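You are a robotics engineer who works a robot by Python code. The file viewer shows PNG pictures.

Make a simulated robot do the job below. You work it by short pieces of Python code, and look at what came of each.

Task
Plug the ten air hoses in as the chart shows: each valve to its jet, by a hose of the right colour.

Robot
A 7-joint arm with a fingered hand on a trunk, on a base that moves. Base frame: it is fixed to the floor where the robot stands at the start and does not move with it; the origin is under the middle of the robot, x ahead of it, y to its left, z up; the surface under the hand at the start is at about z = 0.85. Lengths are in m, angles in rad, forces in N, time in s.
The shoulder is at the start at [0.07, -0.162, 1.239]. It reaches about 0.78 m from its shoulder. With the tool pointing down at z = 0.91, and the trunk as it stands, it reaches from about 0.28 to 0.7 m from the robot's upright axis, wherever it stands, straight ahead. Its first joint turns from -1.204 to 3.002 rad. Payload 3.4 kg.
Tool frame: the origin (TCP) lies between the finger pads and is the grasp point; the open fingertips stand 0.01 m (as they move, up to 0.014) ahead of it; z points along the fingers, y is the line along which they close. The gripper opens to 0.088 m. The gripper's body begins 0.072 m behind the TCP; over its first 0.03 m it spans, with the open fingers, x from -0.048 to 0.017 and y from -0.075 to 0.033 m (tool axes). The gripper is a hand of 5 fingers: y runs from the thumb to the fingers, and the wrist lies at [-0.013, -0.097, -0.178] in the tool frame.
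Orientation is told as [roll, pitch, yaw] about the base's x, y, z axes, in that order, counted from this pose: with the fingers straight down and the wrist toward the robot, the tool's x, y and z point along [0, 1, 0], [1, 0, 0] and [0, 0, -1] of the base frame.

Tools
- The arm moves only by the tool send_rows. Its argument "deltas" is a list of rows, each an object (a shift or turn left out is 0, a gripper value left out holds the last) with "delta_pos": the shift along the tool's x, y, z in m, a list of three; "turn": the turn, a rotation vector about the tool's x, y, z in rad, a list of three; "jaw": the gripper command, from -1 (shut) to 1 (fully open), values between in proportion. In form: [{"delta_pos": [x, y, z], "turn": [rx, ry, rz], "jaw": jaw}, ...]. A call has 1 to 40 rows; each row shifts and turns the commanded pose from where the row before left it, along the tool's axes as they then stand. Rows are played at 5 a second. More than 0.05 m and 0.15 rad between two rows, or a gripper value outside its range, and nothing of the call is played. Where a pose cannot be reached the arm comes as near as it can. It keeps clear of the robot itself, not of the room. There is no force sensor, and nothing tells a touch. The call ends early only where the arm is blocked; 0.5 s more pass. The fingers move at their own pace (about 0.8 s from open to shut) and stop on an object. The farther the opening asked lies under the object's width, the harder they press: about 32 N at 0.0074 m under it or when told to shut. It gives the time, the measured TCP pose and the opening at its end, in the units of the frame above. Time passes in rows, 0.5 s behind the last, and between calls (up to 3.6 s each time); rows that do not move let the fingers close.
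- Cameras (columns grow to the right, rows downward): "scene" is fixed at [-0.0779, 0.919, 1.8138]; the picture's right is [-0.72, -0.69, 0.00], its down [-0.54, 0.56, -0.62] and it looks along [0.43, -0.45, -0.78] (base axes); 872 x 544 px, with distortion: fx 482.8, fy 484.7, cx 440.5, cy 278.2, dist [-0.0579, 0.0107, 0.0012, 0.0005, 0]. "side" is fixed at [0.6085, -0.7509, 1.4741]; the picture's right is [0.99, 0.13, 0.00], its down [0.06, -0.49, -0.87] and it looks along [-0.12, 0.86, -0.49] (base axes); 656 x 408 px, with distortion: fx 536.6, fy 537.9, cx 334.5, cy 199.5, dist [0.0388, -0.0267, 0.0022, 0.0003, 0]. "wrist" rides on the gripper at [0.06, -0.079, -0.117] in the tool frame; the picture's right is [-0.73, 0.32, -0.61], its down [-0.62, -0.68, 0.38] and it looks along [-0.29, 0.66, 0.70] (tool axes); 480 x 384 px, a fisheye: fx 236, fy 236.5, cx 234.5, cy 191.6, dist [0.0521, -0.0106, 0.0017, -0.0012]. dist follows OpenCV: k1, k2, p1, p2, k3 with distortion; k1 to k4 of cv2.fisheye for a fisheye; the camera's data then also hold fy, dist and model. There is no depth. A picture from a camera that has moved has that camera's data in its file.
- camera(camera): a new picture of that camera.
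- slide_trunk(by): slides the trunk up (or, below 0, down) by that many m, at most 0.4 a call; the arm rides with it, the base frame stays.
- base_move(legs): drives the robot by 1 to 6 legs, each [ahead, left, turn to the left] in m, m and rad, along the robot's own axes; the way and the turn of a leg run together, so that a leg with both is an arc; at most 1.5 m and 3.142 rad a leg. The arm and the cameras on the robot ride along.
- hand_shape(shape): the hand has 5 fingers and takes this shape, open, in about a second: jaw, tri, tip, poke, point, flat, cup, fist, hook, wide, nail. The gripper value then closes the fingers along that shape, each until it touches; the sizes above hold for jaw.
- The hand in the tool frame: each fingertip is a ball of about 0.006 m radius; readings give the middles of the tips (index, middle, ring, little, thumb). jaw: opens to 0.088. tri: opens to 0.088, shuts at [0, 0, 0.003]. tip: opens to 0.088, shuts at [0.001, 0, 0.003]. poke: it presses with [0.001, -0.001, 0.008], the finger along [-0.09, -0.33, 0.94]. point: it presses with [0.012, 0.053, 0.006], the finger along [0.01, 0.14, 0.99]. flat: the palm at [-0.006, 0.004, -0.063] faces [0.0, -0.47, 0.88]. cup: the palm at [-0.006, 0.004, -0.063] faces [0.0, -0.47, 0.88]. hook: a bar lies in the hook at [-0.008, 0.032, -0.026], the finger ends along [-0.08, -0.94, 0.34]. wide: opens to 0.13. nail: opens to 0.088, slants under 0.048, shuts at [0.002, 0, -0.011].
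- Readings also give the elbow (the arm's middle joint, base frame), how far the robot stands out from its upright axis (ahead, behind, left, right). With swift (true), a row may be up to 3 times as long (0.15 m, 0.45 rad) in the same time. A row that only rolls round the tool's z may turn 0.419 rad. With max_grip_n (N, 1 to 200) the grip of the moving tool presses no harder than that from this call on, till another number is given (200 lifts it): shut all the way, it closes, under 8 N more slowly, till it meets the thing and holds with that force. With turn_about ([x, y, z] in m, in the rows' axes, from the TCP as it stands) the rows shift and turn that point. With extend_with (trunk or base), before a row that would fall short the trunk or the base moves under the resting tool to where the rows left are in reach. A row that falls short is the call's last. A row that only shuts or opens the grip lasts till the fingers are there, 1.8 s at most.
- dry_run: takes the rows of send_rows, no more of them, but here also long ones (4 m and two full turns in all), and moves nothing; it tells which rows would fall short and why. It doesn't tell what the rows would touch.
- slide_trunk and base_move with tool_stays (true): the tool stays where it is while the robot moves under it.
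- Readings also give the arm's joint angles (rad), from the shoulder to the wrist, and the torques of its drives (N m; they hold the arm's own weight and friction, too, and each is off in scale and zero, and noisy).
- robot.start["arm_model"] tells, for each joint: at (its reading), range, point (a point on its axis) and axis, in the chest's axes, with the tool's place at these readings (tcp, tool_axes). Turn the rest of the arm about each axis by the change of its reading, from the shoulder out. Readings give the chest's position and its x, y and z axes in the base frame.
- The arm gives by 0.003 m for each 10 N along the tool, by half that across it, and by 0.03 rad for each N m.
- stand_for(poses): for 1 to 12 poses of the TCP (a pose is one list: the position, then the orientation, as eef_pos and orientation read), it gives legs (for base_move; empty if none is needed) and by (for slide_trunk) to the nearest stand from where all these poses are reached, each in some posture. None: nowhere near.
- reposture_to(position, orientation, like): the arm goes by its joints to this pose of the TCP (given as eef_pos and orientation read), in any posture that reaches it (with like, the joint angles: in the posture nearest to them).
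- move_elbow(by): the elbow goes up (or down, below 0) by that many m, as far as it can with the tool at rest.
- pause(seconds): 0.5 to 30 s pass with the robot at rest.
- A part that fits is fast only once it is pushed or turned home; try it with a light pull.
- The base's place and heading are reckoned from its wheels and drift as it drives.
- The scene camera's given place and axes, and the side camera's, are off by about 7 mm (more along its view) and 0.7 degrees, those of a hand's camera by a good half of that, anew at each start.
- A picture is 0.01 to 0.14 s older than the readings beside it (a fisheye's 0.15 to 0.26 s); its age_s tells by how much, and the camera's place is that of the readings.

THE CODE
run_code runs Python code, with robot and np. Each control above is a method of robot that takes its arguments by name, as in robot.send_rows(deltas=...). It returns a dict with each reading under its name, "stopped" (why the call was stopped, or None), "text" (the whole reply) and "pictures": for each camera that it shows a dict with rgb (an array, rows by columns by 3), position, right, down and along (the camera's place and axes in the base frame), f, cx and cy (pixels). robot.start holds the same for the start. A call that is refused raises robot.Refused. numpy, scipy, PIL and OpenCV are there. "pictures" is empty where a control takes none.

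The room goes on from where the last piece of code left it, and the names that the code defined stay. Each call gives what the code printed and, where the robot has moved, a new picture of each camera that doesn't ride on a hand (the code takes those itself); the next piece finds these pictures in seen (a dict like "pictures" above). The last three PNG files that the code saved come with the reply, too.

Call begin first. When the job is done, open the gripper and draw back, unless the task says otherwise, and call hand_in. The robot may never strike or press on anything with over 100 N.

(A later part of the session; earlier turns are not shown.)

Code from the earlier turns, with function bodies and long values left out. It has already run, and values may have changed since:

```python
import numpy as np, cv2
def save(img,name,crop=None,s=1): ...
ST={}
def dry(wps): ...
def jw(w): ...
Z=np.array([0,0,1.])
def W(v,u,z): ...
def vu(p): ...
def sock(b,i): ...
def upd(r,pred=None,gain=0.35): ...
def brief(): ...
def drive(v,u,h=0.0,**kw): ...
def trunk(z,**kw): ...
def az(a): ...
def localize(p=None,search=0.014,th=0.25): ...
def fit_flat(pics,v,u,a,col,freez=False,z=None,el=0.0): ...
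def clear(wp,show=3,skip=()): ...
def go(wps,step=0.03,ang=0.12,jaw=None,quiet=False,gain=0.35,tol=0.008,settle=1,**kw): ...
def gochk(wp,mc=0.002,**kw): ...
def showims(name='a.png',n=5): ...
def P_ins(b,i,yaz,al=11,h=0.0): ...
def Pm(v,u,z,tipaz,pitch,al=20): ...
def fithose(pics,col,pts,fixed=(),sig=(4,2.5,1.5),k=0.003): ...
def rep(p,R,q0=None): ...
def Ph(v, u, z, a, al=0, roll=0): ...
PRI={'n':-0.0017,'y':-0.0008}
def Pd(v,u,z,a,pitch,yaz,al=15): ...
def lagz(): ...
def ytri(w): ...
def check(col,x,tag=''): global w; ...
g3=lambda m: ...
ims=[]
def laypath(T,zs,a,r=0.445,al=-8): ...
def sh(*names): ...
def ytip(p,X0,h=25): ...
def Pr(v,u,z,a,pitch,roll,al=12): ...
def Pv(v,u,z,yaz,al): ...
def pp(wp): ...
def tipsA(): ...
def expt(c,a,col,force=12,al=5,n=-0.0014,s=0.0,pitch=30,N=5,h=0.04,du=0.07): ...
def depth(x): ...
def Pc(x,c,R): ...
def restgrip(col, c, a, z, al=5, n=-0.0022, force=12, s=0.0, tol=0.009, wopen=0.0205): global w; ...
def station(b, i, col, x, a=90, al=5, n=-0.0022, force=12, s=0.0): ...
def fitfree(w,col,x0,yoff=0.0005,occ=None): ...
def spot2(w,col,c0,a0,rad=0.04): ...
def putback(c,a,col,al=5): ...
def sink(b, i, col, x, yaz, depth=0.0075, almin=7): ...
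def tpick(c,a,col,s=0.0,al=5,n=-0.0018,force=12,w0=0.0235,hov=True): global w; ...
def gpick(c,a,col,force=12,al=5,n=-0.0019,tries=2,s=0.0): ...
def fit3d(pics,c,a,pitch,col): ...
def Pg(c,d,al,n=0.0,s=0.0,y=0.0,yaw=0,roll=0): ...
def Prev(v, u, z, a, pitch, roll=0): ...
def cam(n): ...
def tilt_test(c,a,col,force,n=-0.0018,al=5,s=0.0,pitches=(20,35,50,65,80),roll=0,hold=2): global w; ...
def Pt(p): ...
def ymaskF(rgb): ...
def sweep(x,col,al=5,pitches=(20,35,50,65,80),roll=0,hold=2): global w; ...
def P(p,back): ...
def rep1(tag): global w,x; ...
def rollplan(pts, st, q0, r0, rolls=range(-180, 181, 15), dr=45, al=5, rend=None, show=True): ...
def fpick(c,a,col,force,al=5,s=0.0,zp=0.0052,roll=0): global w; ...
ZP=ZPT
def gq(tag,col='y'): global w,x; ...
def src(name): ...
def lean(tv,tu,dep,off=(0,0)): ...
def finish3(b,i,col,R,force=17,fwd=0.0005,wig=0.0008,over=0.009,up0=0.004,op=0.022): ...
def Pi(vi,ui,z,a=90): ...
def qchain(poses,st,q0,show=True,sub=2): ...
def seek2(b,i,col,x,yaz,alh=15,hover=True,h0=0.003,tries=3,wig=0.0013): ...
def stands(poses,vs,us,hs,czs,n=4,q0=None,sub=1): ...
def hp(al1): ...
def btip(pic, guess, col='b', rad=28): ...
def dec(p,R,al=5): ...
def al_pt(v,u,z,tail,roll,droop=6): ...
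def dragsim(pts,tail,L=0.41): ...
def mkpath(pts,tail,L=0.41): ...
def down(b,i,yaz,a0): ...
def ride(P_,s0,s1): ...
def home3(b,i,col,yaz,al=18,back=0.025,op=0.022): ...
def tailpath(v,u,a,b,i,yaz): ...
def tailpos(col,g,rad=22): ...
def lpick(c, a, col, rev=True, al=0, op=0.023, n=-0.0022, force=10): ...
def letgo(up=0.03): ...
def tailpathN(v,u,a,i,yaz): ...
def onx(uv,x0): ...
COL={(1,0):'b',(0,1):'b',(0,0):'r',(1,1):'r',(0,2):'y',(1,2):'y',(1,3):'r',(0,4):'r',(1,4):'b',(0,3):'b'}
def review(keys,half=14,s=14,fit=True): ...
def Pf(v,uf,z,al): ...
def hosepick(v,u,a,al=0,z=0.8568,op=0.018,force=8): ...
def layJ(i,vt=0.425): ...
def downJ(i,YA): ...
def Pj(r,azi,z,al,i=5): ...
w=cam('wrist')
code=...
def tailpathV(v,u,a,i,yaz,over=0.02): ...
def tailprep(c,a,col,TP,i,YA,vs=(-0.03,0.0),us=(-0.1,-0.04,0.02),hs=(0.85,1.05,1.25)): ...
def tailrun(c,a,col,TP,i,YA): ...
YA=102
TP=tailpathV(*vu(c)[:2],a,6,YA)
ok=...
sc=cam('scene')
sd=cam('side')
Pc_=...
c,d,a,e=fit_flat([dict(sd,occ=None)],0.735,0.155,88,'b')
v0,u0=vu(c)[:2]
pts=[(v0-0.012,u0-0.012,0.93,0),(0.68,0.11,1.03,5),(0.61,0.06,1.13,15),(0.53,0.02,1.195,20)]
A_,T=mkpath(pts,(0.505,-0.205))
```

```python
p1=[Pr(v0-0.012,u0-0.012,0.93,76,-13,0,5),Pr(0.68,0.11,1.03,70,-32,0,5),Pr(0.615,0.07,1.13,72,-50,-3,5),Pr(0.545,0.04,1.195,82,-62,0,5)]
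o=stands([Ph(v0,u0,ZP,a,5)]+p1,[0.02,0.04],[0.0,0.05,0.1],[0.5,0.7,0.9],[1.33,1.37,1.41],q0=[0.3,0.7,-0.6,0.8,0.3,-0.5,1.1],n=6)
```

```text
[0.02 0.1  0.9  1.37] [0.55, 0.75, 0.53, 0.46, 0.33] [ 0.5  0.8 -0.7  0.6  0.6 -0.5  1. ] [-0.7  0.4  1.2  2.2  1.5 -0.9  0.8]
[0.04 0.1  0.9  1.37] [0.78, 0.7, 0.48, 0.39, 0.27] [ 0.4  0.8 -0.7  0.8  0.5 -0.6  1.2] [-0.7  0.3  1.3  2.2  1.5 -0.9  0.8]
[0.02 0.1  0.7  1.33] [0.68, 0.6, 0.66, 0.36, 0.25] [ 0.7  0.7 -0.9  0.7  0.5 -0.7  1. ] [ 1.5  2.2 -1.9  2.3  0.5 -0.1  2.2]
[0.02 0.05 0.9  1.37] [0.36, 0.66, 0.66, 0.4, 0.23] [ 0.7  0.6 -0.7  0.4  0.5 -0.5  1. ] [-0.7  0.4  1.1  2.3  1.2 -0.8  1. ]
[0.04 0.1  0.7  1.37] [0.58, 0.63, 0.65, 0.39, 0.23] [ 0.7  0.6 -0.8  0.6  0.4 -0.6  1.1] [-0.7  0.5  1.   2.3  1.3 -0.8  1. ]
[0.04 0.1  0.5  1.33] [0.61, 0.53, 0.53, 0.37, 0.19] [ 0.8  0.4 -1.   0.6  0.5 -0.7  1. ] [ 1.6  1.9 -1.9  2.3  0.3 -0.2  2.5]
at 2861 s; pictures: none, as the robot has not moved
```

```python
S1=(0.035,0.08,0.65,1.36); S1b=S1[:3]+(1.44,); S2=(-0.185,0.03,0.65,1.44); S3=(-0.035,0.06,0.65,1.44); YA=106
p1=[Pr(v0-0.012,u0-0.012,0.93,76,-13,0,5),Pr(0.68,0.11,1.03,70,-32,0,5),Pr(0.62,0.07,1.13,72,-50,-3,5),Pr(0.56,0.04,1.19,84,-61,8,5)]
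m,q1,q=qchain([Ph(v0,u0,ZP,a,5)]+p1,S1,[0.5,0.7,-0.8,0.7,0.4,-0.6,1.1]); m,_,q=qchain(p1[-1:],S1b,q)
p2=[ride(p1[-1],S1b,S2),Pr(0.305,0.04,1.195,122,-61,35,5),Pr(0.295,0.10,1.195,114,-60,40,5)]; dec(*p2[0]); m,_,q=qchain(p2,S2,q)
B_=downJ(6,YA); p3=[ride(p2[-1],S2,S3)]+B_+[P_ins(1,6,YA,15,0.01)]; dec(*p3[0]); m,_,q=qchain(p3,S3,q); clear(p3,4)
print(np.round(dragsim([(0.56,0.04,1.19),(0.34,-0.01,1.19),(0.305,0.04,1.195),(0.295,0.10,1.195),(0.445,0.13,1.195),(0.45,0.167,1.18)],(0.505,-0.205)),3))
go([Pv(0.36,-0.02,1.12,105,35)],quiet=True)
drive(*S1[:3]); trunk(S1[3])
rep(*Ph(0.60,0.05,1.04,87,5),q0=[0.3,1.2,-0.8,1.8,0.3,-0.9,1.5])
gochk([Ph(0.70,0.11,0.95,87,5)],quiet=True,settle=3,jaw=jw(0.027))
w=localize(cam('wrist'),0.025); c,d,a,e=spot2(w,'b',c,a,0.04); print(dry([Ph(*vu(c),a,5)]+p1)[:100]); save(w['rgb'],'a.png',None,1.5)
```

```text
[0.04 0.08 0.65 1.36] [0.44, 0.6, 0.58, 0.02, 0.19] [ 0.8  0.5 -0.9  0.5  0.5 -0.6  1. ] [ 1.9  2.1 -2.3  2.3  0.  -0.3  2.5]
[0.04 0.08 0.65 1.44] [-1.46] [ 2.3  2.3 -2.6  2.2 -0.  -0.2  2.3] [ 2.3  2.3 -2.6  2.2 -0.  -0.2  2.3]
[ 0.34 -0.01  1.19] a 84 pitch -61 roll 8 y [ 0.97 -0.22  0.07] z [ 0.23  0.89 -0.4 ]
[-0.18  0.03  0.65  1.44] [-1.44, -3.26, -6.81] [ 2.3  2.3 -2.6  2.2  0.  -0.2  2.2] [ 2.5  2.6 -2.6  2.4 -0.5 -0.4  2.1]
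[0.445 0.13  1.195] a 114 pitch -60 roll 40 y [ 0.93 -0.2   0.32] z [ 0.3   0.9  -0.31]
[-0.04  0.06  0.65  1.44] [-7.16, -22.6, -28.42, -24.76, -21.11, -17.65, -19.47] [ 2.5  2.5 -2.6  2.4 -0.7 -0.4  2.3] [ 2.8  2.6 -2.6  2.3 -2.9  0.3  1.1]
clear [('vsock', 9, 'cam', '31/38'), ('valve', 12, 'cam', '32/38'), ('plug1_5', 12, 'idip', '38/38'), ('jsock', 20, 'thip', '38/38')]
[[ 0.507 -0.194]
 [ 0.502 -0.188]
 [ 0.457 -0.137]
 [ 0.425 -0.094]
 [ 0.425 -0.094]
 [ 0.425 -0.085]]
t2862 vuz[0.3423, 0.0083, 1.0949] w0.0220 q[-1.18, 1.3, -0.52, 2.36, 1.8, 1.4, -2.14] elb[0.4, -0.2, 1.38] base[-0.028, -0.041, 1.233] cz1.443  err [-14.7  28.8 -27.2] 0.062
out of reach, approached as far as the arm can: row 3 (row 3: joint 1, 6 at its end (1 is at the shoulder); short by 0.017 m and 0.017 rad)
Traceback (most recent call last):
  File "code395", line 7, in <module>
    go([Pv(0.36,-0.02,1.12,105,35)],quiet=True)
    ~~^^^^^^^^^^^^^^^^^^^^^^^^^^^^^^^^^^^^^^^^^
Stop
at 2862 s; pictures: scene, side
```

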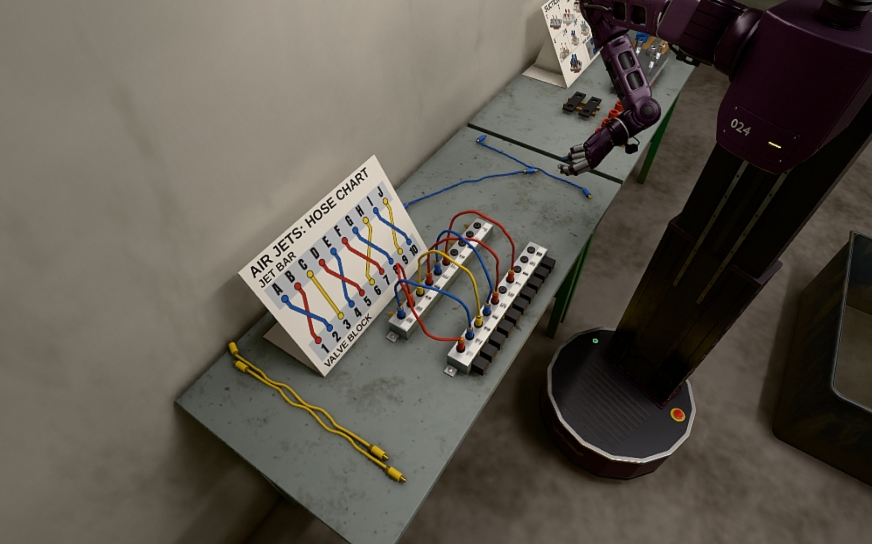

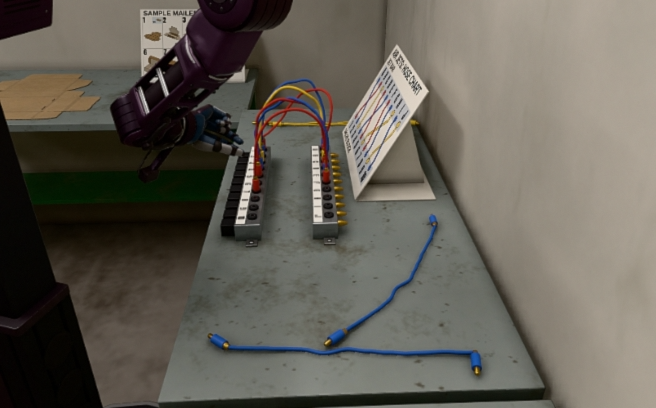

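```python
p1=[Pr(v0-0.012,u0-0.012,0.93,76,-13,0,5),Pr(0.68,0.11,1.03,70,-32,0,5),Pr(0.62,0.07,1.13,72,-50,5,5),Pr(0.56,0.04,1.19,88,-61,15,5)]
m,q1,q=qchain([Ph(v0,u0,ZP,a,5)]+p1[:2],S1,[0.5,0.7,-0.8,0.7,0.4,-0.6,1.1]); m,_,q=qchain(p1[1:],S1b,[0.3,0.8,-0.6,1.2,0.3,-0.5,1.2])
p2=[ride(p1[-1],S1b,S2),Pr(0.305,0.04,1.195,122,-61,35,5),Pr(0.295,0.10,1.195,114,-60,40,5)]; m,_,q=qchain(p2,S2,q)
p3=[ride(p2[-1],S2,S3)]+B_+[P_ins(1,6,YA,15,0.01)]; m,_,q=qchain(p3,S3,q)
upd(robot.pause(seconds=0.5)); print(brief())
drive(*S1[:3])
rep(*Ph(0.58,0.0,1.12,87,5),q0=[0.3,1.2,-0.8,1.8,0.3,-0.9,1.5]); trunk(S1[3])
gochk([Ph(0.70,0.11,0.95,87,5)],quiet=True,settle=3,jaw=jw(0.027))
w=localize(cam('wrist'),0.025); c,d,a,e=spot2(w,'b',c,a,0.04); print(dry([Ph(*vu(c),a,5)]+p1[:2])[:100]); save(w['rgb'],'a.png',None,1.5)
```

```text
[0.04 0.08 0.65 1.36] [0.44, 0.6, 0.58] [ 0.8  0.5 -0.9  0.5  0.5 -0.6  1. ] [ 0.3  1.1 -0.6  1.7  0.3 -0.8  2. ]
[0.04 0.08 0.65 1.44] [0.7, 0.52, 0.35] [ 0.1  0.8 -0.3  1.5  0.2 -0.7  1.7] [-0.8  0.7  0.5  2.2  0.3 -0.3  1.8]
[-0.18  0.03  0.65  1.44] [0.35, 0.4, 0.26] [-0.7  0.7  0.5  2.2  0.5 -0.3  1.5] [-0.5  0.3  0.2  2.3  0.3 -0.3  1.3]
[-0.04  0.06  0.65  1.44] [0.26, 0.32, 0.45, 0.26, 0.5, 0.63, 0.81] [-0.5  0.4  0.2  2.3  0.2 -0.3  1.3] [ 0.3  0.5 -1.1  0.9 -2.  -0.6  1.5]
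t2862 vuz[0.3426, 0.0079, 1.0948] w0.0220 q[-1.18, 1.29, -0.52, 2.36, 1.8, 1.4, -2.14] elb[0.4, -0.2, 1.38] base[-0.028, -0.041, 1.233] cz1.443 
drive t2865 vuz[0.3727, -0.0836, 1.0945] w0.0220 q[-1.18, 1.29, -0.52, 2.36, 1.8, 1.4, -2.14] elb[0.3, -0.29, 1.38] base[0.034, 0.079, 0.653] cz1.441 
like [ 0.21  1.57 -0.78  2.13  0.5  -1.    1.76] 0.39
repost t2870 vuz[0.5803, -0.0008, 1.1229] w0.0220 q[0.02, 1.6, -0.58, 2.16, 0.51, -1.01, 1.77] elb[0.4, -0.23, 1.43] base[0.034, 0.079, 0.653] cz1.434 
trunk t2871 vuz[0.5795, -0.0006, 1.0501] w0.0220 q[0.14, 1.6, -0.7, 2.16, 0.52, -1.01, 1.76] elb[0.4, -0.24, 1.35] base[0.034, 0.079, 0.653] cz1.359 
localize: too few sockets 0
spot [0.7345 0.1434 0.8578] 88.0 r0.09 1664
every row is in reach
fingertips at the last pose, as now bent (base frame): [[0.67, 0.223, 1.035],
at 2874 s; pictures: scene, side, a.png
```

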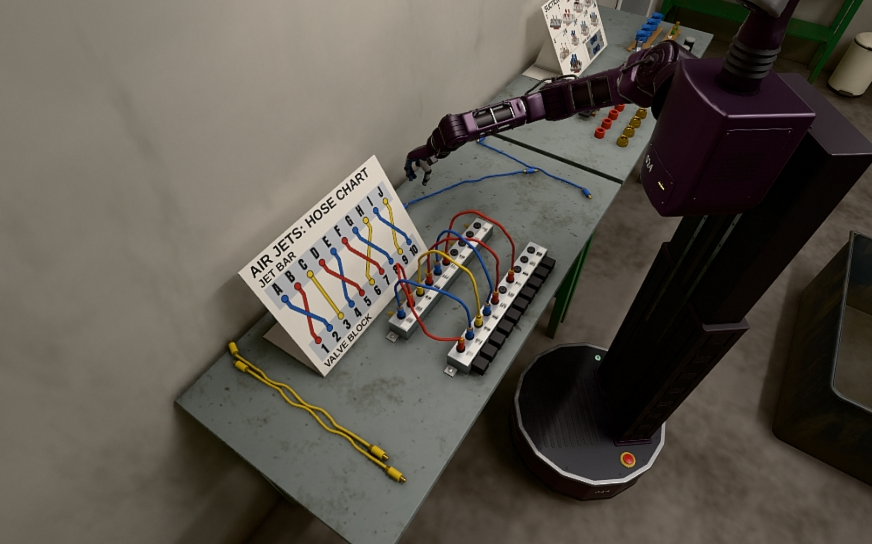

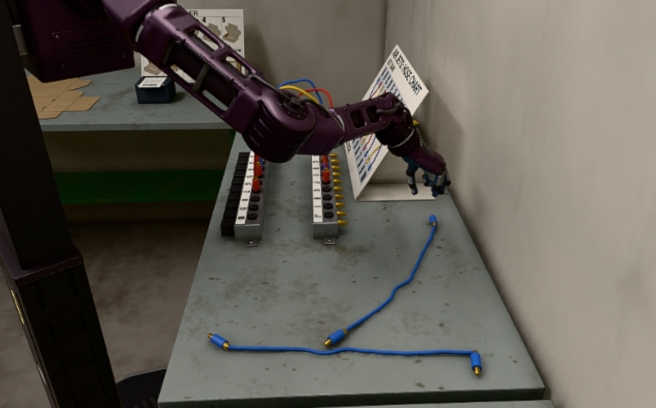

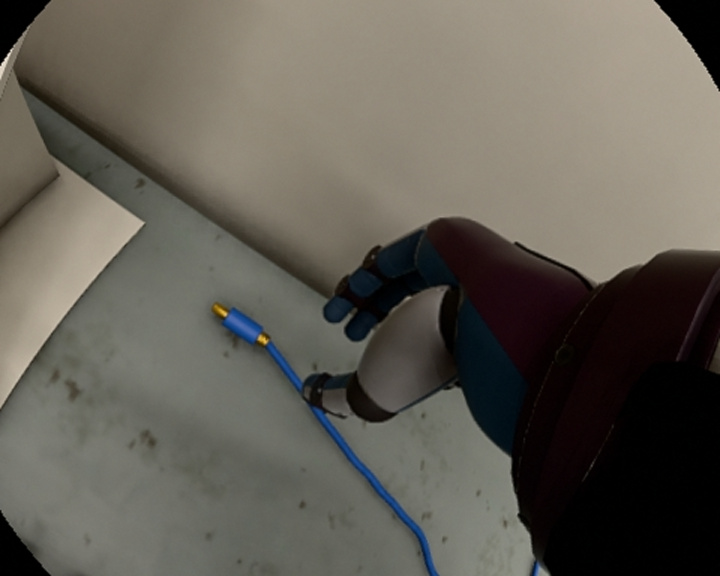

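```python
ims.clear()
x=gpick(c,a,'b')
PRI['y']=0.5*PRI['y']+0.5*(ytri(cam('wrist'))/1000+0.0004)
go(p1[:2],step=0.025,ang=0.09,quiet=True,settle=1); x=check('b',x,'mid'); assert ST['he']<0.25
trunk(1.44,tool_stays=True)
gochk(p1[2:],mc=None,step=0.025,ang=0.09,quiet=True,settle=1); x=check('b',x,'high'); assert ST['he']<0.25
drive(*S2[:3])
gochk(p2[1:],mc=None,step=0.02,ang=0.09,quiet=True,settle=3); x=check('b',x,'dragged')
X=tailpos('b',W(0.43,-0.095,ZP),22)
showims('a.png'); print(brief())
```

```text
plug [0.7341 0.1431 0.8578] 88.5 res 0.076 moved [-0.4 -0.3 -0. ]
   down [-1.1 -1.3  0.9] [ 4.8 -1.2] r0.09
   down [ 0.  -1.5  0.3] [ 4.9 -1.3] r0.08
   down [-0.1 -1.6  0. ] [ 4.8 -1.4] r0.08
   shut [ 0.4 -1.9 -0.5] [ 4.8 -3.2] r0.12 tips y -1.9 0.0113
   lifted [ 0.3 -2.1 -0.8] [ 5.  -1.8] r0.11 ty -1.3 w 0.0101
   depth [1.  2.4 0.5] [[6.5, 10.2, 3.1], [-7.4, 9.8, 3.2], [0.6, -12.7, 2.0]]
   mid [ 0.1 -2.3 -0.7] [ 7.5 -1.5] r0.14 ty -1.2 w 0.0101
trunk t2888 vuz[0.6779, 0.1078, 1.0324] w0.0101 q[0.12, 0.82, -0.35, 1.54, 0.17, -0.72, 1.78] elb[0.36, -0.15, 1.23] base[0.034, 0.079, 0.653] cz1.440 
   high [ 0.1 -2.1 -0.6] [ 7.9 -0.8] r0.14 ty -0.5 w 0.01
drive t2894 vuz[0.3357, -0.0128, 1.1903] w0.0100 q[-0.79, 0.76, 0.46, 2.18, 0.04, -0.26, 2.05] elb[-0.01, -0.31, 1.27] base[-0.188, 0.029, 0.65] cz1.439 
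   dragged [ 0.1 -2.2 -0.5] [ 7.2 -1.1] r0.18 ty -0.8 w 0.01
   tail [ 0.394 -0.129  0.932] 1.0
t2897 vuz[0.2936, 0.0966, 1.1959] w0.0100 q[-0.5, 0.46, 0.15, 2.26, -0.19, -0.3, 1.78] elb[-0.03, -0.23, 1.18] base[-0.188, 0.029, 0.65] cz1.439
at 2899 s; pictures: scene, side, a.png
```

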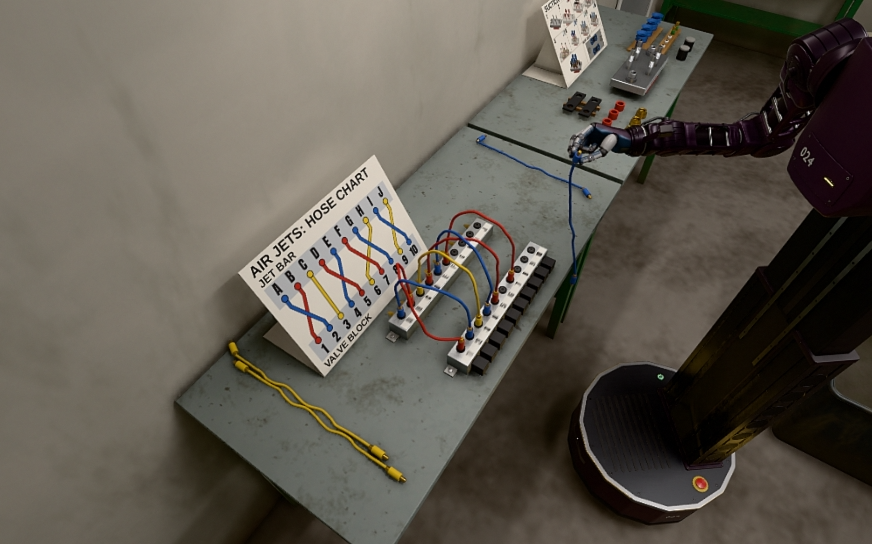

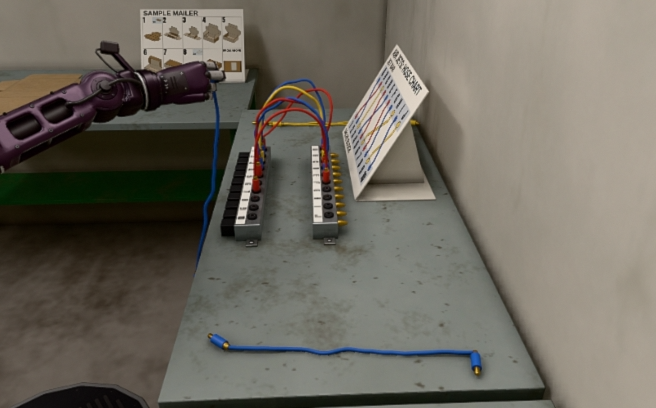

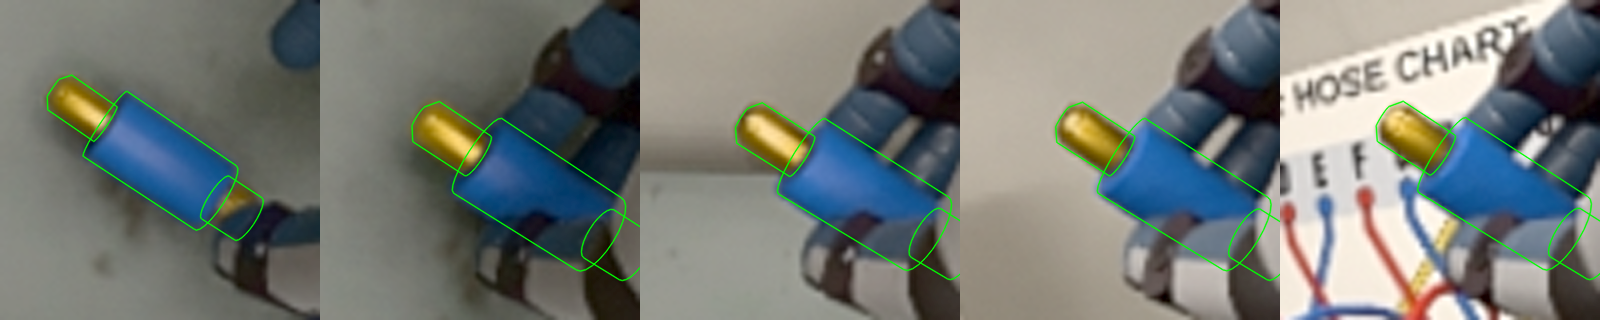

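```python
ims.clear()
gochk([Pr(0.285,0.08,1.20,110,-78,35,5)],mc=None,step=0.02,ang=0.09,quiet=True,settle=0)
drive(-0.33,0.03,0.65)
gochk([Pr(0.19,0.07,1.25,105,-84,30,5),Pr(0.215,0.06,1.335,100,-86,25,5)],mc=None,step=0.015,quiet=True,settle=3); x=check('b',x,'hang')
print(brief()); showims('a.png')
```

```text
drive t2908 vuz[0.1441, 0.0764, 1.1991] w0.0096 q[-0.57, 0.4, 0.23, 2.22, -0.03, -0.12, 1.92] elb[-0.2, -0.24, 1.19] base[-0.327, 0.028, 0.648] cz1.440 
   hang [ 0.  -0.7 -0.9] [-8.  -1.1] r0.16 ty -2.3 w 0.0091
t2911 vuz[0.2135, 0.0568, 1.3328] w0.0091 q[-0.44, 0.76, 0.44, 2.33, 0.27, -0.43, 2.16] elb[-0.09, -0.27, 1.23] base[-0.327, 0.028, 0.648] cz1.440
at 2912 s; pictures: scene, side, a.png
```

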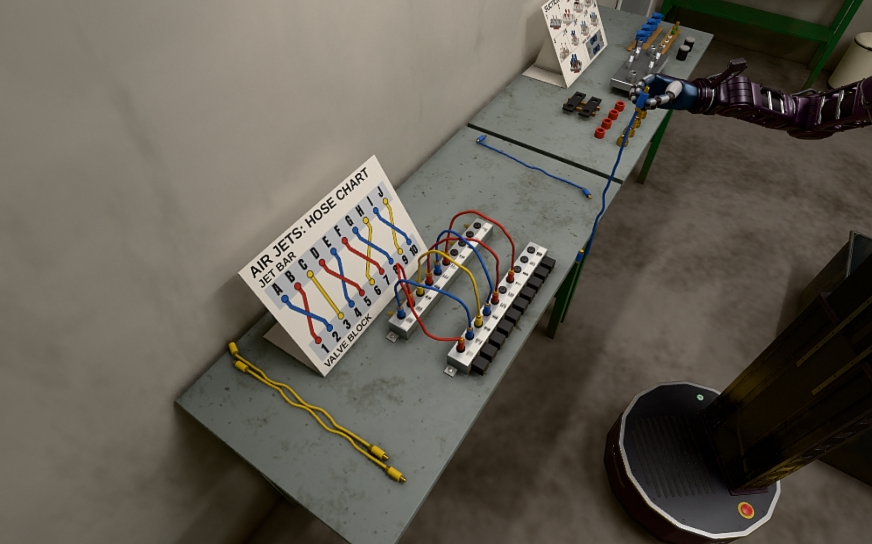

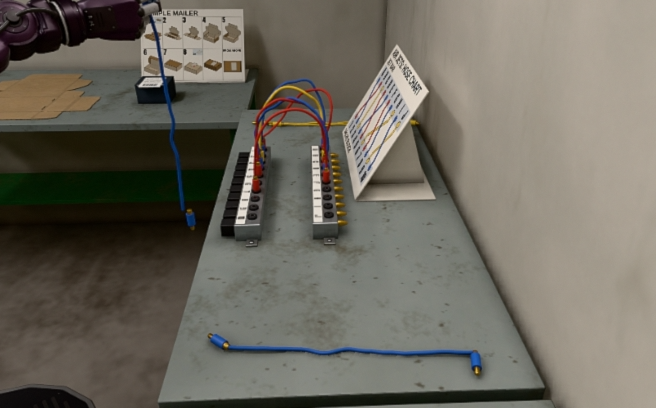

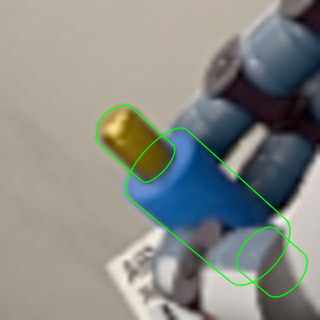

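```python
ims.clear()
go([Pr(0.215,0.05,1.335,100,-74,22,5)],quiet=True,settle=0)
drive(-0.125,-0.15,0.65); x=check('b',x,'over table')
print(brief()); showims('a.png')
```

```text
drive t2920 vuz[0.4181, -0.1226, 1.334] w0.0096 q[-0.62, 0.96, 0.59, 2.33, 0.37, -0.43, 2.11] elb[0.13, -0.48, 1.29] base[-0.124, -0.141, 0.668] cz1.439 
   over table [ 0.9 -1.  -0.8] [-8.9 -0.8] r0.15 ty -1.8 w 0.0096
t2920 vuz[0.4181, -0.1226, 1.334] w0.0096 q[-0.62, 0.96, 0.59, 2.33, 0.37, -0.43, 2.11] elb[0.13, -0.48, 1.29] base[-0.124, -0.141, 0.668] cz1.439
at 2921 s; pictures: scene, side, a.png
```

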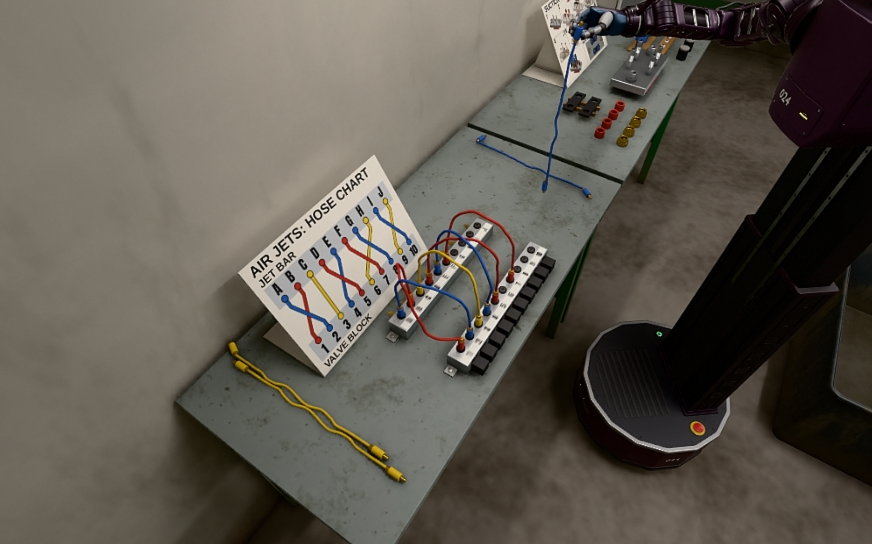

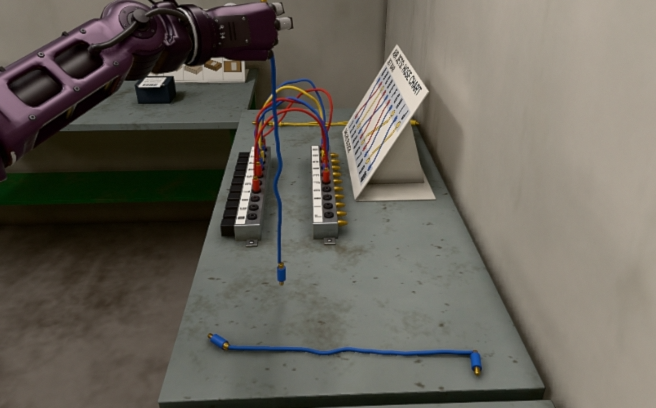

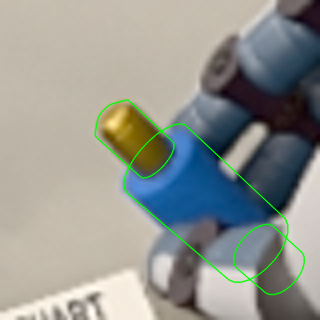

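```python
ims.clear(); AL=-7
wp=[Pr(0.41,-0.20,1.31,80,-86,5,AL),Pr(0.445,-0.13,1.286,70,-82,-3,AL),Pr(0.48,-0.06,1.262,66,-76,-5,AL),Pr(0.51,0.0,1.222,65,-68,-5,AL)]
t=dry(wp); print(t.split('fingertips')[0]); assert t.startswith('every')
go(wp[:1],step=0.012,quiet=True,settle=3); go(wp[1:],step=0.014,quiet=True,settle=1); x=check('b',x,'touched'); s1=cam('side')
drive(0.0,0.03,0.65,tool_stays=True)
wp=[Pr(0.55,0.075,1.13,65,-52,-3,AL),Pr(0.58,0.13,1.02,68,-31,0,AL),Pr(0.595,0.155,0.93,74,-13,0,AL)]
gochk(wp,step=0.02,ang=0.09,quiet=True,settle=2); x=check('b',x,'low')
showims('a.png'); print(brief())
```

```text
every row is in reach

   touched [ 1.4 -0.9 -0.8] [-13.1  -0.8] r0.16 ty -1.3 w 0.0098
drive t2938 vuz[0.5067, -0.0004, 1.2243] w0.0090 q[-0.84, 0.88, 0.55, 2.42, 0.22, -0.7, 2.12] elb[0.2, -0.33, 1.3] base[-0.003, 0.029, 0.645] cz1.441 
   low [ 1.2  1.  -1.3] [-23.6  -1.8] r0.18 ty -1.6 w 0.0089
t2943 vuz[0.5948, 0.1569, 0.9339] w0.0089 q[0.5, 0.4, -0.68, 1.09, -0.03, -1.11, 1.54] elb[0.34, -0.05, 1.2] base[-0.003, 0.029, 0.645] cz1.441
at 2943 s; pictures: scene, side, a.png
```

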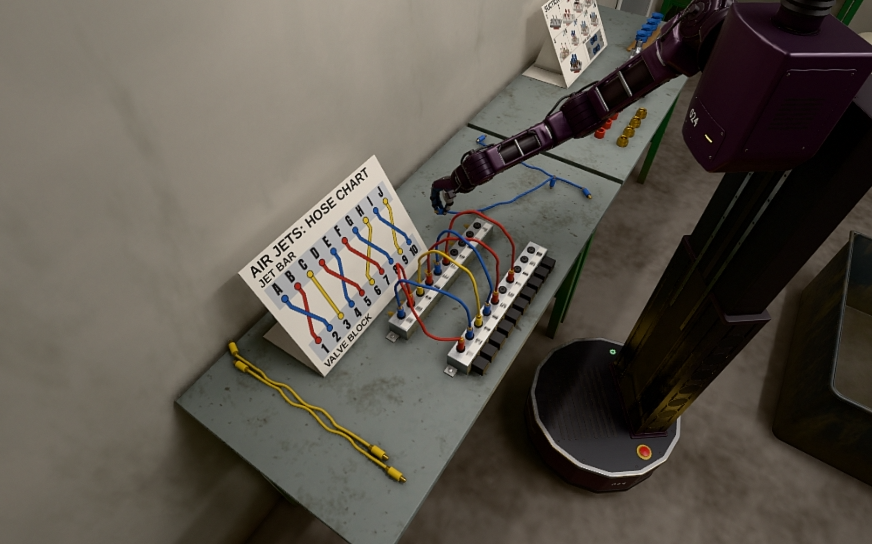

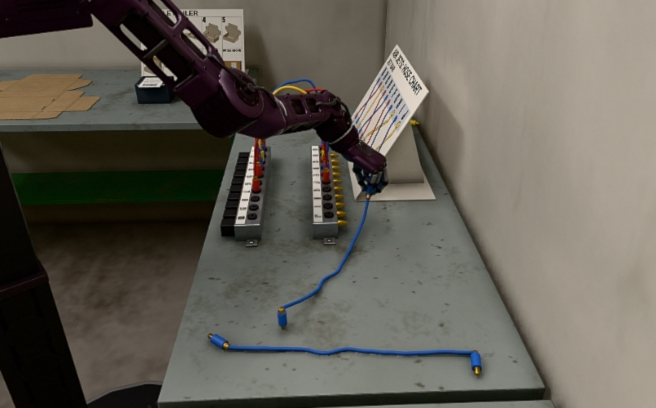

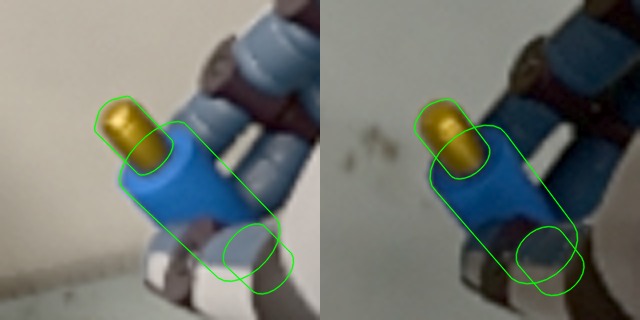

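```python
ims.clear()
go([Ph(0.598,0.16,0.885,78,-8),Ph(0.60,0.162,0.863,80,-8)+(0.008,)],step=0.015,quiet=True,settle=1)
letgo(0.02)
gochk([Ph(0.595,0.14,0.93,82,5)],quiet=True,settle=3)
w=localize(cam('wrist'),0.02); c,d,a,e=spot2(w,'b',W(0.60,0.16,ZP),80,0.05); save(w['rgb'],'a.png',None,1.5)
```

```text
t2944 vuz[0.5998, 0.1618, 0.8861] w0.0055 q[0.78, 0.11, -0.78, 0.25, -0.11, -0.83, 1.44] elb[0.34, 0.07, 1.23] base[-0.003, 0.029, 0.645] cz1.441  err [-0.6 -0.7 19.5] 0.032
out of reach, approached as far as the arm can: row 5 (row 5: the arm is stretched; short by 0.007 m and 0.0 rad)
Traceback (most recent call last):
  File "code401", line 2, in <module>
    go([Ph(0.598,0.16,0.885,78,-8),Ph(0.60,0.162,0.863,80,-8)+(0.008,)],step=0.015,quiet=True,settle=1)
    ~~^^^^^^^^^^^^^^^^^^^^^^^^^^^^^^^^^^^^^^^^^^^^^^^^^^^^^^^^^^^^^^^^^^^^^^^^^^^^^^^^^^^^^^^^^^^^^^^^^
Stop
at 2945 s; pictures: scene, side
```

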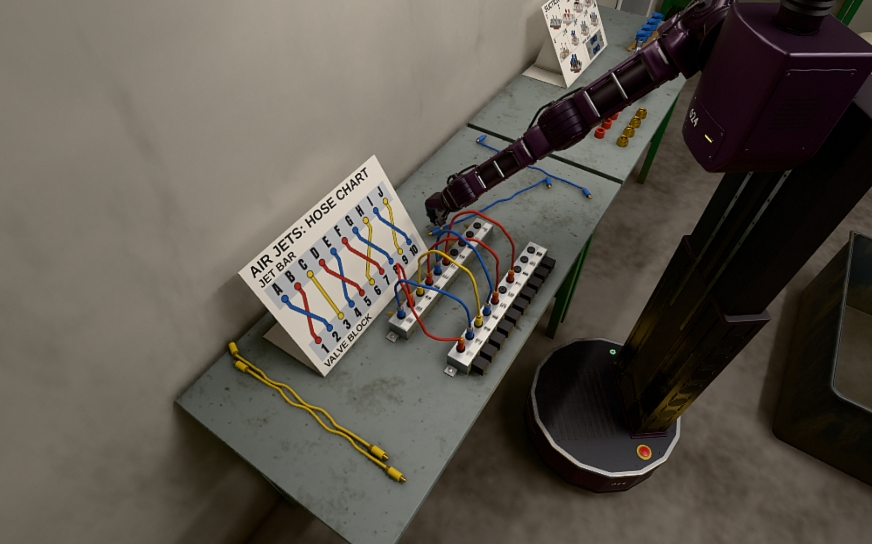

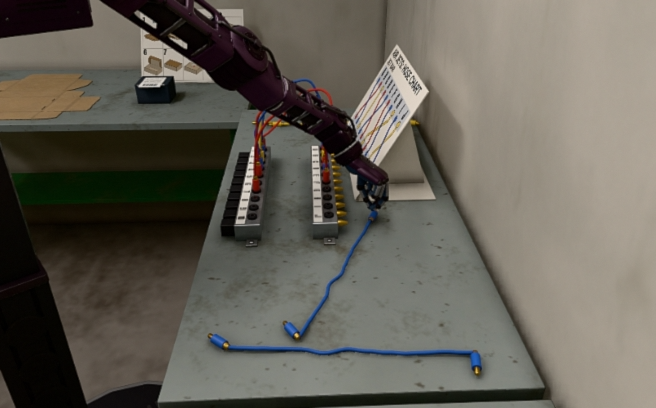

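```python
upd(robot.pause(seconds=0.5))
go([Ph(0.585,0.13,0.95,82,5)],quiet=True,settle=3,jaw=jw(0.027))
w=localize(cam('wrist'),0.02); c,d,a,e=spot2(w,'b',W(0.60,0.165,ZP),80,0.05); save(w['rgb'],'a.png',None,1.5); v0,u0=vu(c)[:2]
p1=[Pr(v0-0.01,u0-0.014,0.93,74,-13,0,5),Pr(0.565,0.125,1.03,72,-32,3,5),Pr(0.52,0.09,1.12,76,-47,12,5),Pr(0.475,0.10,1.17,84,-55,28,5),Pr(0.45,0.14,1.185,88,-57,40,5)]
B_=downJ(6,YA); full=p1[1:]+B_+[P_ins(1,6,YA,15,0.01)]
o=stands(full,[-0.05,-0.02],[0.0,0.05,0.1],[0.5,0.7,0.9],[1.44],q0=[0.3,0.8,-0.6,1.2,0.3,-0.5,1.2])
for cz in (1.44,1.40,1.36): qchain([Ph(v0,u0,ZP,a,5)]+p1[:2],o[0][1][:3]+(cz,),[0.5,0.7,-0.8,0.7,0.4,-0.6,1.1])
```

```text
localize n 4 good 4 shift [-0.7 -1.3 -0.2] yaw -0.0036 tilt [ 0.     -0.0001] res 0.02
spot [0.6038 0.166  0.8578] 66.4 r0.08 1759
[-0.05  0.1   0.5   1.44] [0.66, 0.52, 0.3, 0.27, 0.35, 0.51, 0.28, 0.49, 0.59, 0.76] [ 0.2  0.7 -0.5  1.6  0.1 -0.8  1.7] [ 0.5  0.4 -1.4  0.8 -2.  -0.7  1.6]
[-0.05  0.05  0.5   1.44] [0.59, 0.54, 0.33, 0.34, 0.44, 0.45, 0.26, 0.5, 0.62, 0.62] [ 0.3  0.6 -0.5  1.5  0.  -0.8  1.7] [ 0.5  0.3 -1.4  0.7 -2.  -0.6  1.6]
[-0.05  0.05  0.7   1.44] [0.59, 0.46, 0.26, 0.25, 0.35, 0.45, 0.26, 0.5, 0.62, 0.8] [ 0.   0.7 -0.2  1.6  0.  -0.8  1.8] [ 0.4  0.5 -1.1  0.9 -2.  -0.6  1.5]
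[-0.02  0.05  0.5   1.44] [0.53, 0.44, 0.25, 0.27, 0.38, 0.42, 0.25, 0.5, 0.65, 0.75] [ 0.2  0.6 -0.5  1.7 -0.1 -0.9  1.7] [ 0.4  0.4 -1.3  0.8 -2.  -0.6  1.5]
[-0.05  0.1   0.5   1.44] [-0.79, 0.71, 0.66] [ 0.7  0.2 -0.8  0.4 -0.1 -0.7  1.6] [ 0.2  0.7 -0.5  1.6  0.1 -0.8  1.8]
[-0.05  0.1   0.5   1.4 ] [-0.35, -42.9, -34.97] [ 0.9  0.1 -0.8  0.   0.  -0.6  1.5] [ 3.   0.4 -0.   0.   1.   1.4  3. ]
[-0.05  0.1   0.5   1.36] [0.48, 0.46, 0.49] [ 0.8  0.3 -0.9  0.7  0.1 -0.9  1.5] [ 0.5  1.  -0.8  1.8  0.2 -0.9  2. ]
at 2947 s; pictures: scene, side, a.png
```

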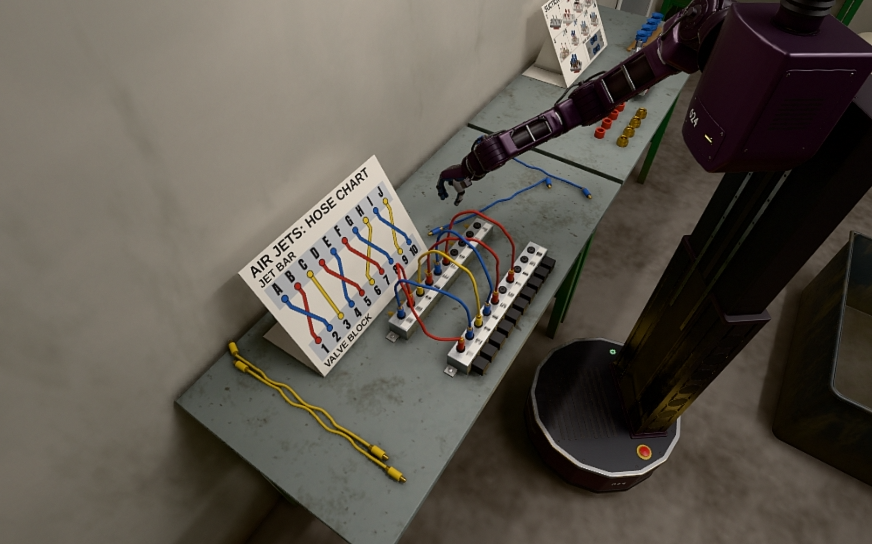

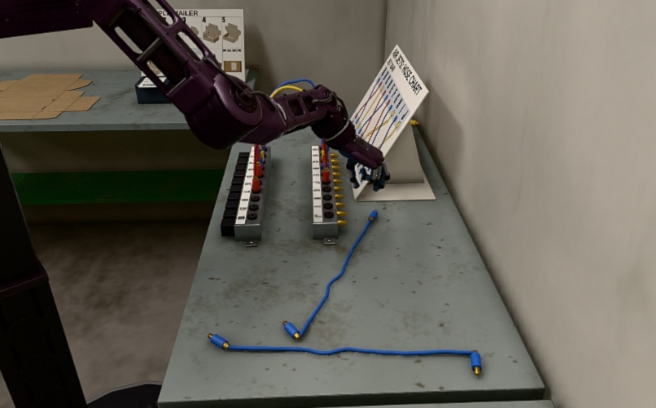

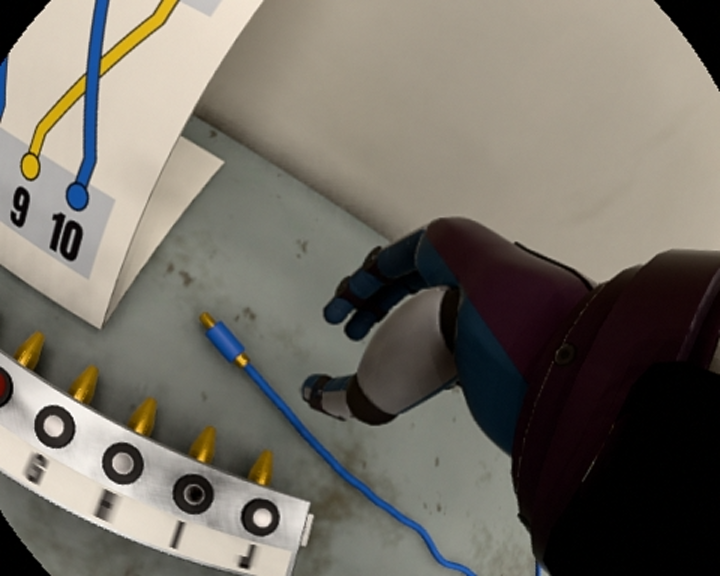

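```python
ims.clear()
go([Ph(0.57,0.08,1.06,75,5)],quiet=True)
drive(-0.04,0.06,0.6); trunk(1.35)
gochk([Ph(0.585,0.135,0.94,70,5)],quiet=True,settle=3)
w=localize(cam('wrist'),0.02); c,d,a,e=spot2(w,'b',c,a,0.04)
t=dry([Ph(*vu(c),a,5)]+p1[:2]); print(t.split('fingertips')[0]); assert t.startswith('every')
x=gpick(c,a,'b')
PRI['y']=0.5*PRI['y']+0.5*(ytri(cam('wrist'))/1000+0.0004)
go(p1[:2],step=0.025,ang=0.09,quiet=True,settle=1); x=check('b',x,'mid'); assert ST['he']<0.25
trunk(1.44,tool_stays=True)
gochk(p1[2:]+B_[:1],mc=None,step=0.016,ang=0.08,quiet=True,settle=3); x=check('b',x,'high')
X=tailpos('b',W(0.44,-0.10,ZP),22)
showims('a.png'); print(brief())
```

```text
drive t2950 vuz[0.5367, 0.0885, 1.0655] w0.0277 q[0.8, 0.99, -1.24, 1.81, 0.43, -1.41, 1.87] elb[0.37, -0.15, 1.31] base[-0.039, 0.065, 0.605] cz1.440 
trunk t2952 vuz[0.5357, 0.09, 0.9764] w0.0277 q[0.79, 0.99, -1.24, 1.81, 0.42, -1.41, 1.87] elb[0.37, -0.15, 1.22] base[-0.039, 0.065, 0.605] cz1.352 
localize n 4 good 4 shift [-0.9 -0.7  0. ] yaw -0.0026 tilt [0. 0.] res 0.03
spot [0.604  0.1661 0.8578] 66.5 r0.08 1785
every row is in reach

plug [0.6041 0.166  0.8578] 66.3 res 0.077 moved [ 0.1 -0.1 -0. ]
   down [-0.1 -1.4 -2.2] [5.1 1. ] r0.07
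   down [-0.5 -0.5 -1.1] [5.1 1.4] r0.07
   down [ 0.4 -0.5  0. ] [5.  0.9] r0.07
   down [-0.  -0.6 -0.4] [5.  0.9] r0.07
   shut [-0.2 -2.  -0.1] [ 5.1 -4.8] r0.12 tips y -1.2 0.011
   lifted [-0.2 -2.4 -0.1] [ 5.6 -3.7] r0.12 ty -0.4 w 0.01
   depth [1.4 2.7 0.4] [[8.3, 8.9, 3.4], [-7.0, 11.4, 3.2], [0.3, -11.0, 1.6]]
   mid [ 0.3 -2.7  0.2] [ 5.6 -3.4] r0.13 ty -0.4 w 0.0098
trunk t2967 vuz[0.567, 0.1218, 1.0331] w0.0097 q[0.52, 0.97, -1.11, 1.65, -0.05, -0.86, 2.39] elb[0.34, -0.17, 1.28] base[-0.04, 0.066, 0.602] cz1.440 
   high [ 0.  -3.1  0.4] [ 6.6 -2.1] r0.15 ty -0.7 w 0.0095
   tail [ 0.404 -0.135  0.934] 1.2
t2972 vuz[0.4468, 0.1624, 1.1809] w0.0095 q[-0.04, 0.57, -0.66, 2.17, -1.09, -1.32, 2.42] elb[0.2, -0.15, 1.17] base[-0.04, 0.066, 0.602] cz1.440
at 2972 s; pictures: scene, side, a.png
```

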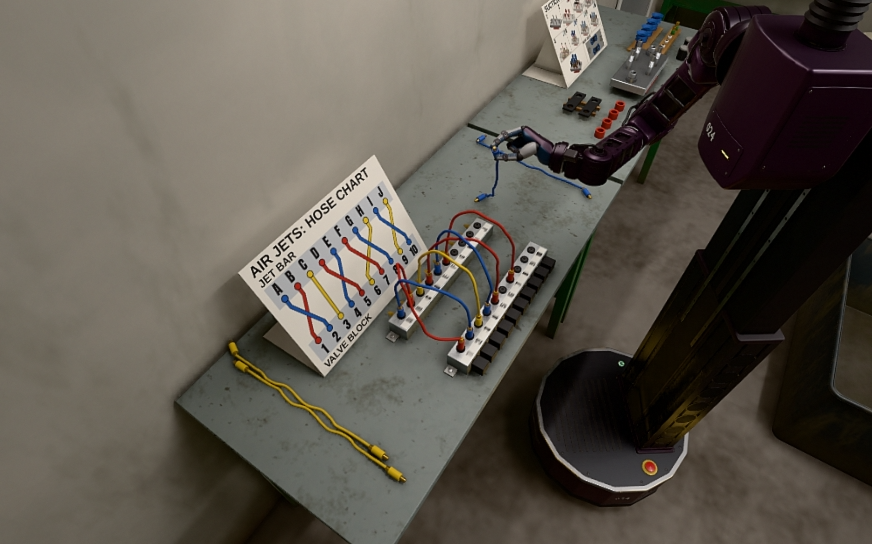

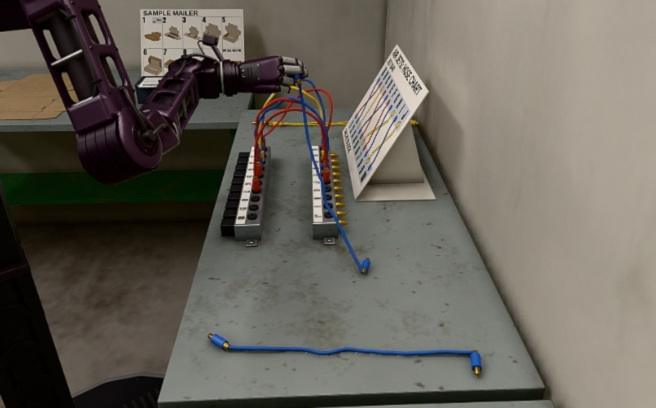

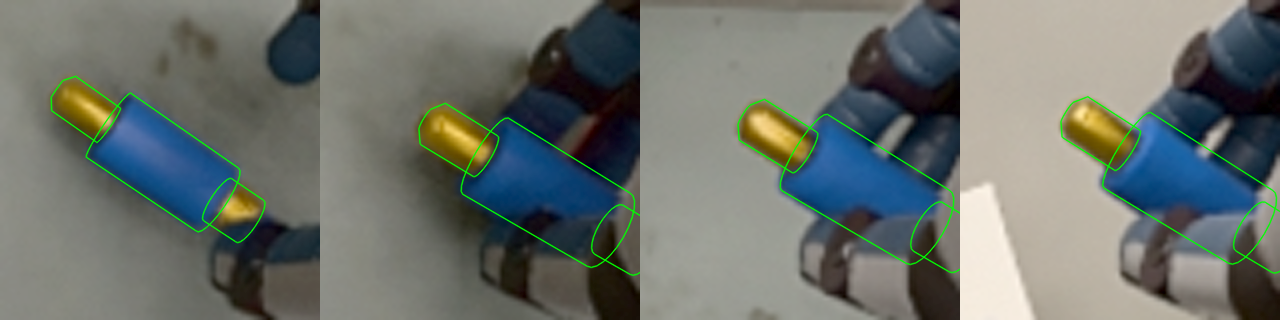

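```python
ims.clear(); YA=120
B2_=[Pr(0.46,0.165,1.125,106,-20,65,5),Pr(0.475,0.17,1.06,108,20,85,5),Pr(0.49,0.186,1.012,114,55,85,5),Pr(0.503,0.21,0.972,130,78,80,5)]
clear(B2_+[P_ins(1,6,YA,15,0.01)],3)
t=dry(B2_+[P_ins(1,6,YA,15,0.01)]); print(t[:200]); assert t.startswith('every')
go(B2_,step=0.025,ang=0.1,quiet=True,settle=2)
x=check('b',x,'pitched'); ok=False
if ST['he']<0.27 and x[3]>np.radians(-8):
    ok,x=seek2(1,6,'b',x,YA,alh=14)
    print(ok)
    if ok:
        d,x=sink(1,6,'b',x,YA,almin=13)
        if d<-0.0042: ok=home3(1,6,'b',112); print('home',ok); COL[(1,6)]='b'
showims('a.png'); print(brief())
```

```text
clear [('jsock', 20, 'thip', '24/24'), ('plug1_5', 20, 'idip', '24/24'), ('valve', 23, 'cam', '16/24')]
every row is in reach
fingertips at the last pose, as now bent (base frame): [[0.451, 0.321, 0.913], [0.451, 0.324, 0.927], [0.42, 0.28, 0.955], [0.419, 0.278, 0.966], [0.464, 0.305, 0.92]]
   pitched [-0.9 -2.6  0.2] [ 1.2 -1.8] r0.14 ty -1.2 w 0.0092
   hover [-1.  -2.6  0.3] [ 1.5 -1.7] r0.14 ray 0.1 side -1.8 z 10.2 tilt [-11.  -7.] 75 [ 1.  -1.  -0.8]
   servo [-0.8 -2.6  0.3] [ 0.8 -1.8] r0.14 ray 0.8 side -0.2 z 4.6 tilt [-11.  -7.] 90 [ 1.1  0.4 -1.6]
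   tap [-1.4 -2.6  0.2] [-1.3 -2.8] r0.14 ray -0.2 side 1.0 z 0.1 tilt [-12.  -9.] 44 [0.9 0.4 0.5]
   slide [-2.4 -3.3  0.4] [-4.2 -2.8] r0.15 ray 0.0 side 0.5 z 0.2 tilt [-15. -10.] 41 [ 0.7 -0.1  0.6]
   slide [-1.8 -3.   0.4] [-4.9 -2.4] r0.15 ray -1.1 side 0.2 z 0.2 tilt [-15. -10.] 37 [ 1.1 -0.6 -0.2]
      F [-3. -2. -7.]
   servo [ 0.3 -2.5  0.4] [-8.5 -1.1] r0.16 ray -5.9 side 2.4 z 4.5 tilt [-19. -11.] 95 [ 0.6 -0.7  0.1]
   servo [-0.9 -3.   0.4] [-4.5 -1.9] r0.14 ray 0.1 side 0.2 z 5.0 tilt [-15. -10.] 75 [0.2 0.2 0.7]
   tap [-1.5 -3.3  0.4] [-2.6 -2. ] r0.15 ray 0.7 side -0.3 z -1.1 tilt [-14.  -9.] 35 [ 0.8  0.1 -0. ]
   slide [-1.6 -3.5  0.4] [-3.6 -2.3] r0.15 ray -0.3 side -0.4 z -1.4 tilt [-14.  -9.] 36 [ 0.3 -0.7  0.2]
   slide [-1.3 -3.4  0.4] [-6.1 -1.8] r0.15 ray -1.2 side -0.6 z -1.5 tilt [-17. -10.] 38 [ 0.9 -0.3  0.5]
      F [-1. -2. -6.]
   servo [ 1.2 -3.2  0.5] [-15.3  -1.2] r0.17 ray -3.9 side 2.6 z 5.3 tilt [-24. -14.] 94 [0.4 0.5 0.4]
   servo [ 0.3 -4.3  0.5] [-28.4  -1.8] r0.19 ray -4.9 side 3.1 z 9.5 tilt [-33. -20.] 81 [0.4 0.1 1. ]
   servo [-16.2  -0.   -0.2] [-48.   -3.3] r0.27 ray 10.2 side -6.4 z 16.3 tilt [-42. -28.] 42 [ 0.6  0.3 -0.6]
grip or fit not good
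False
t3003 vuz[0.5157, 0.2395, 0.9188] w0.0000 q[0.55, 0.35, -1.39, 0.44, -2.46, -0.84, 2.09] elb[0.29, -0.01, 1.19] base[-0.039, 0.065, 0.602] cz1.441
at 3003 s; pictures: scene, side, a.png
```

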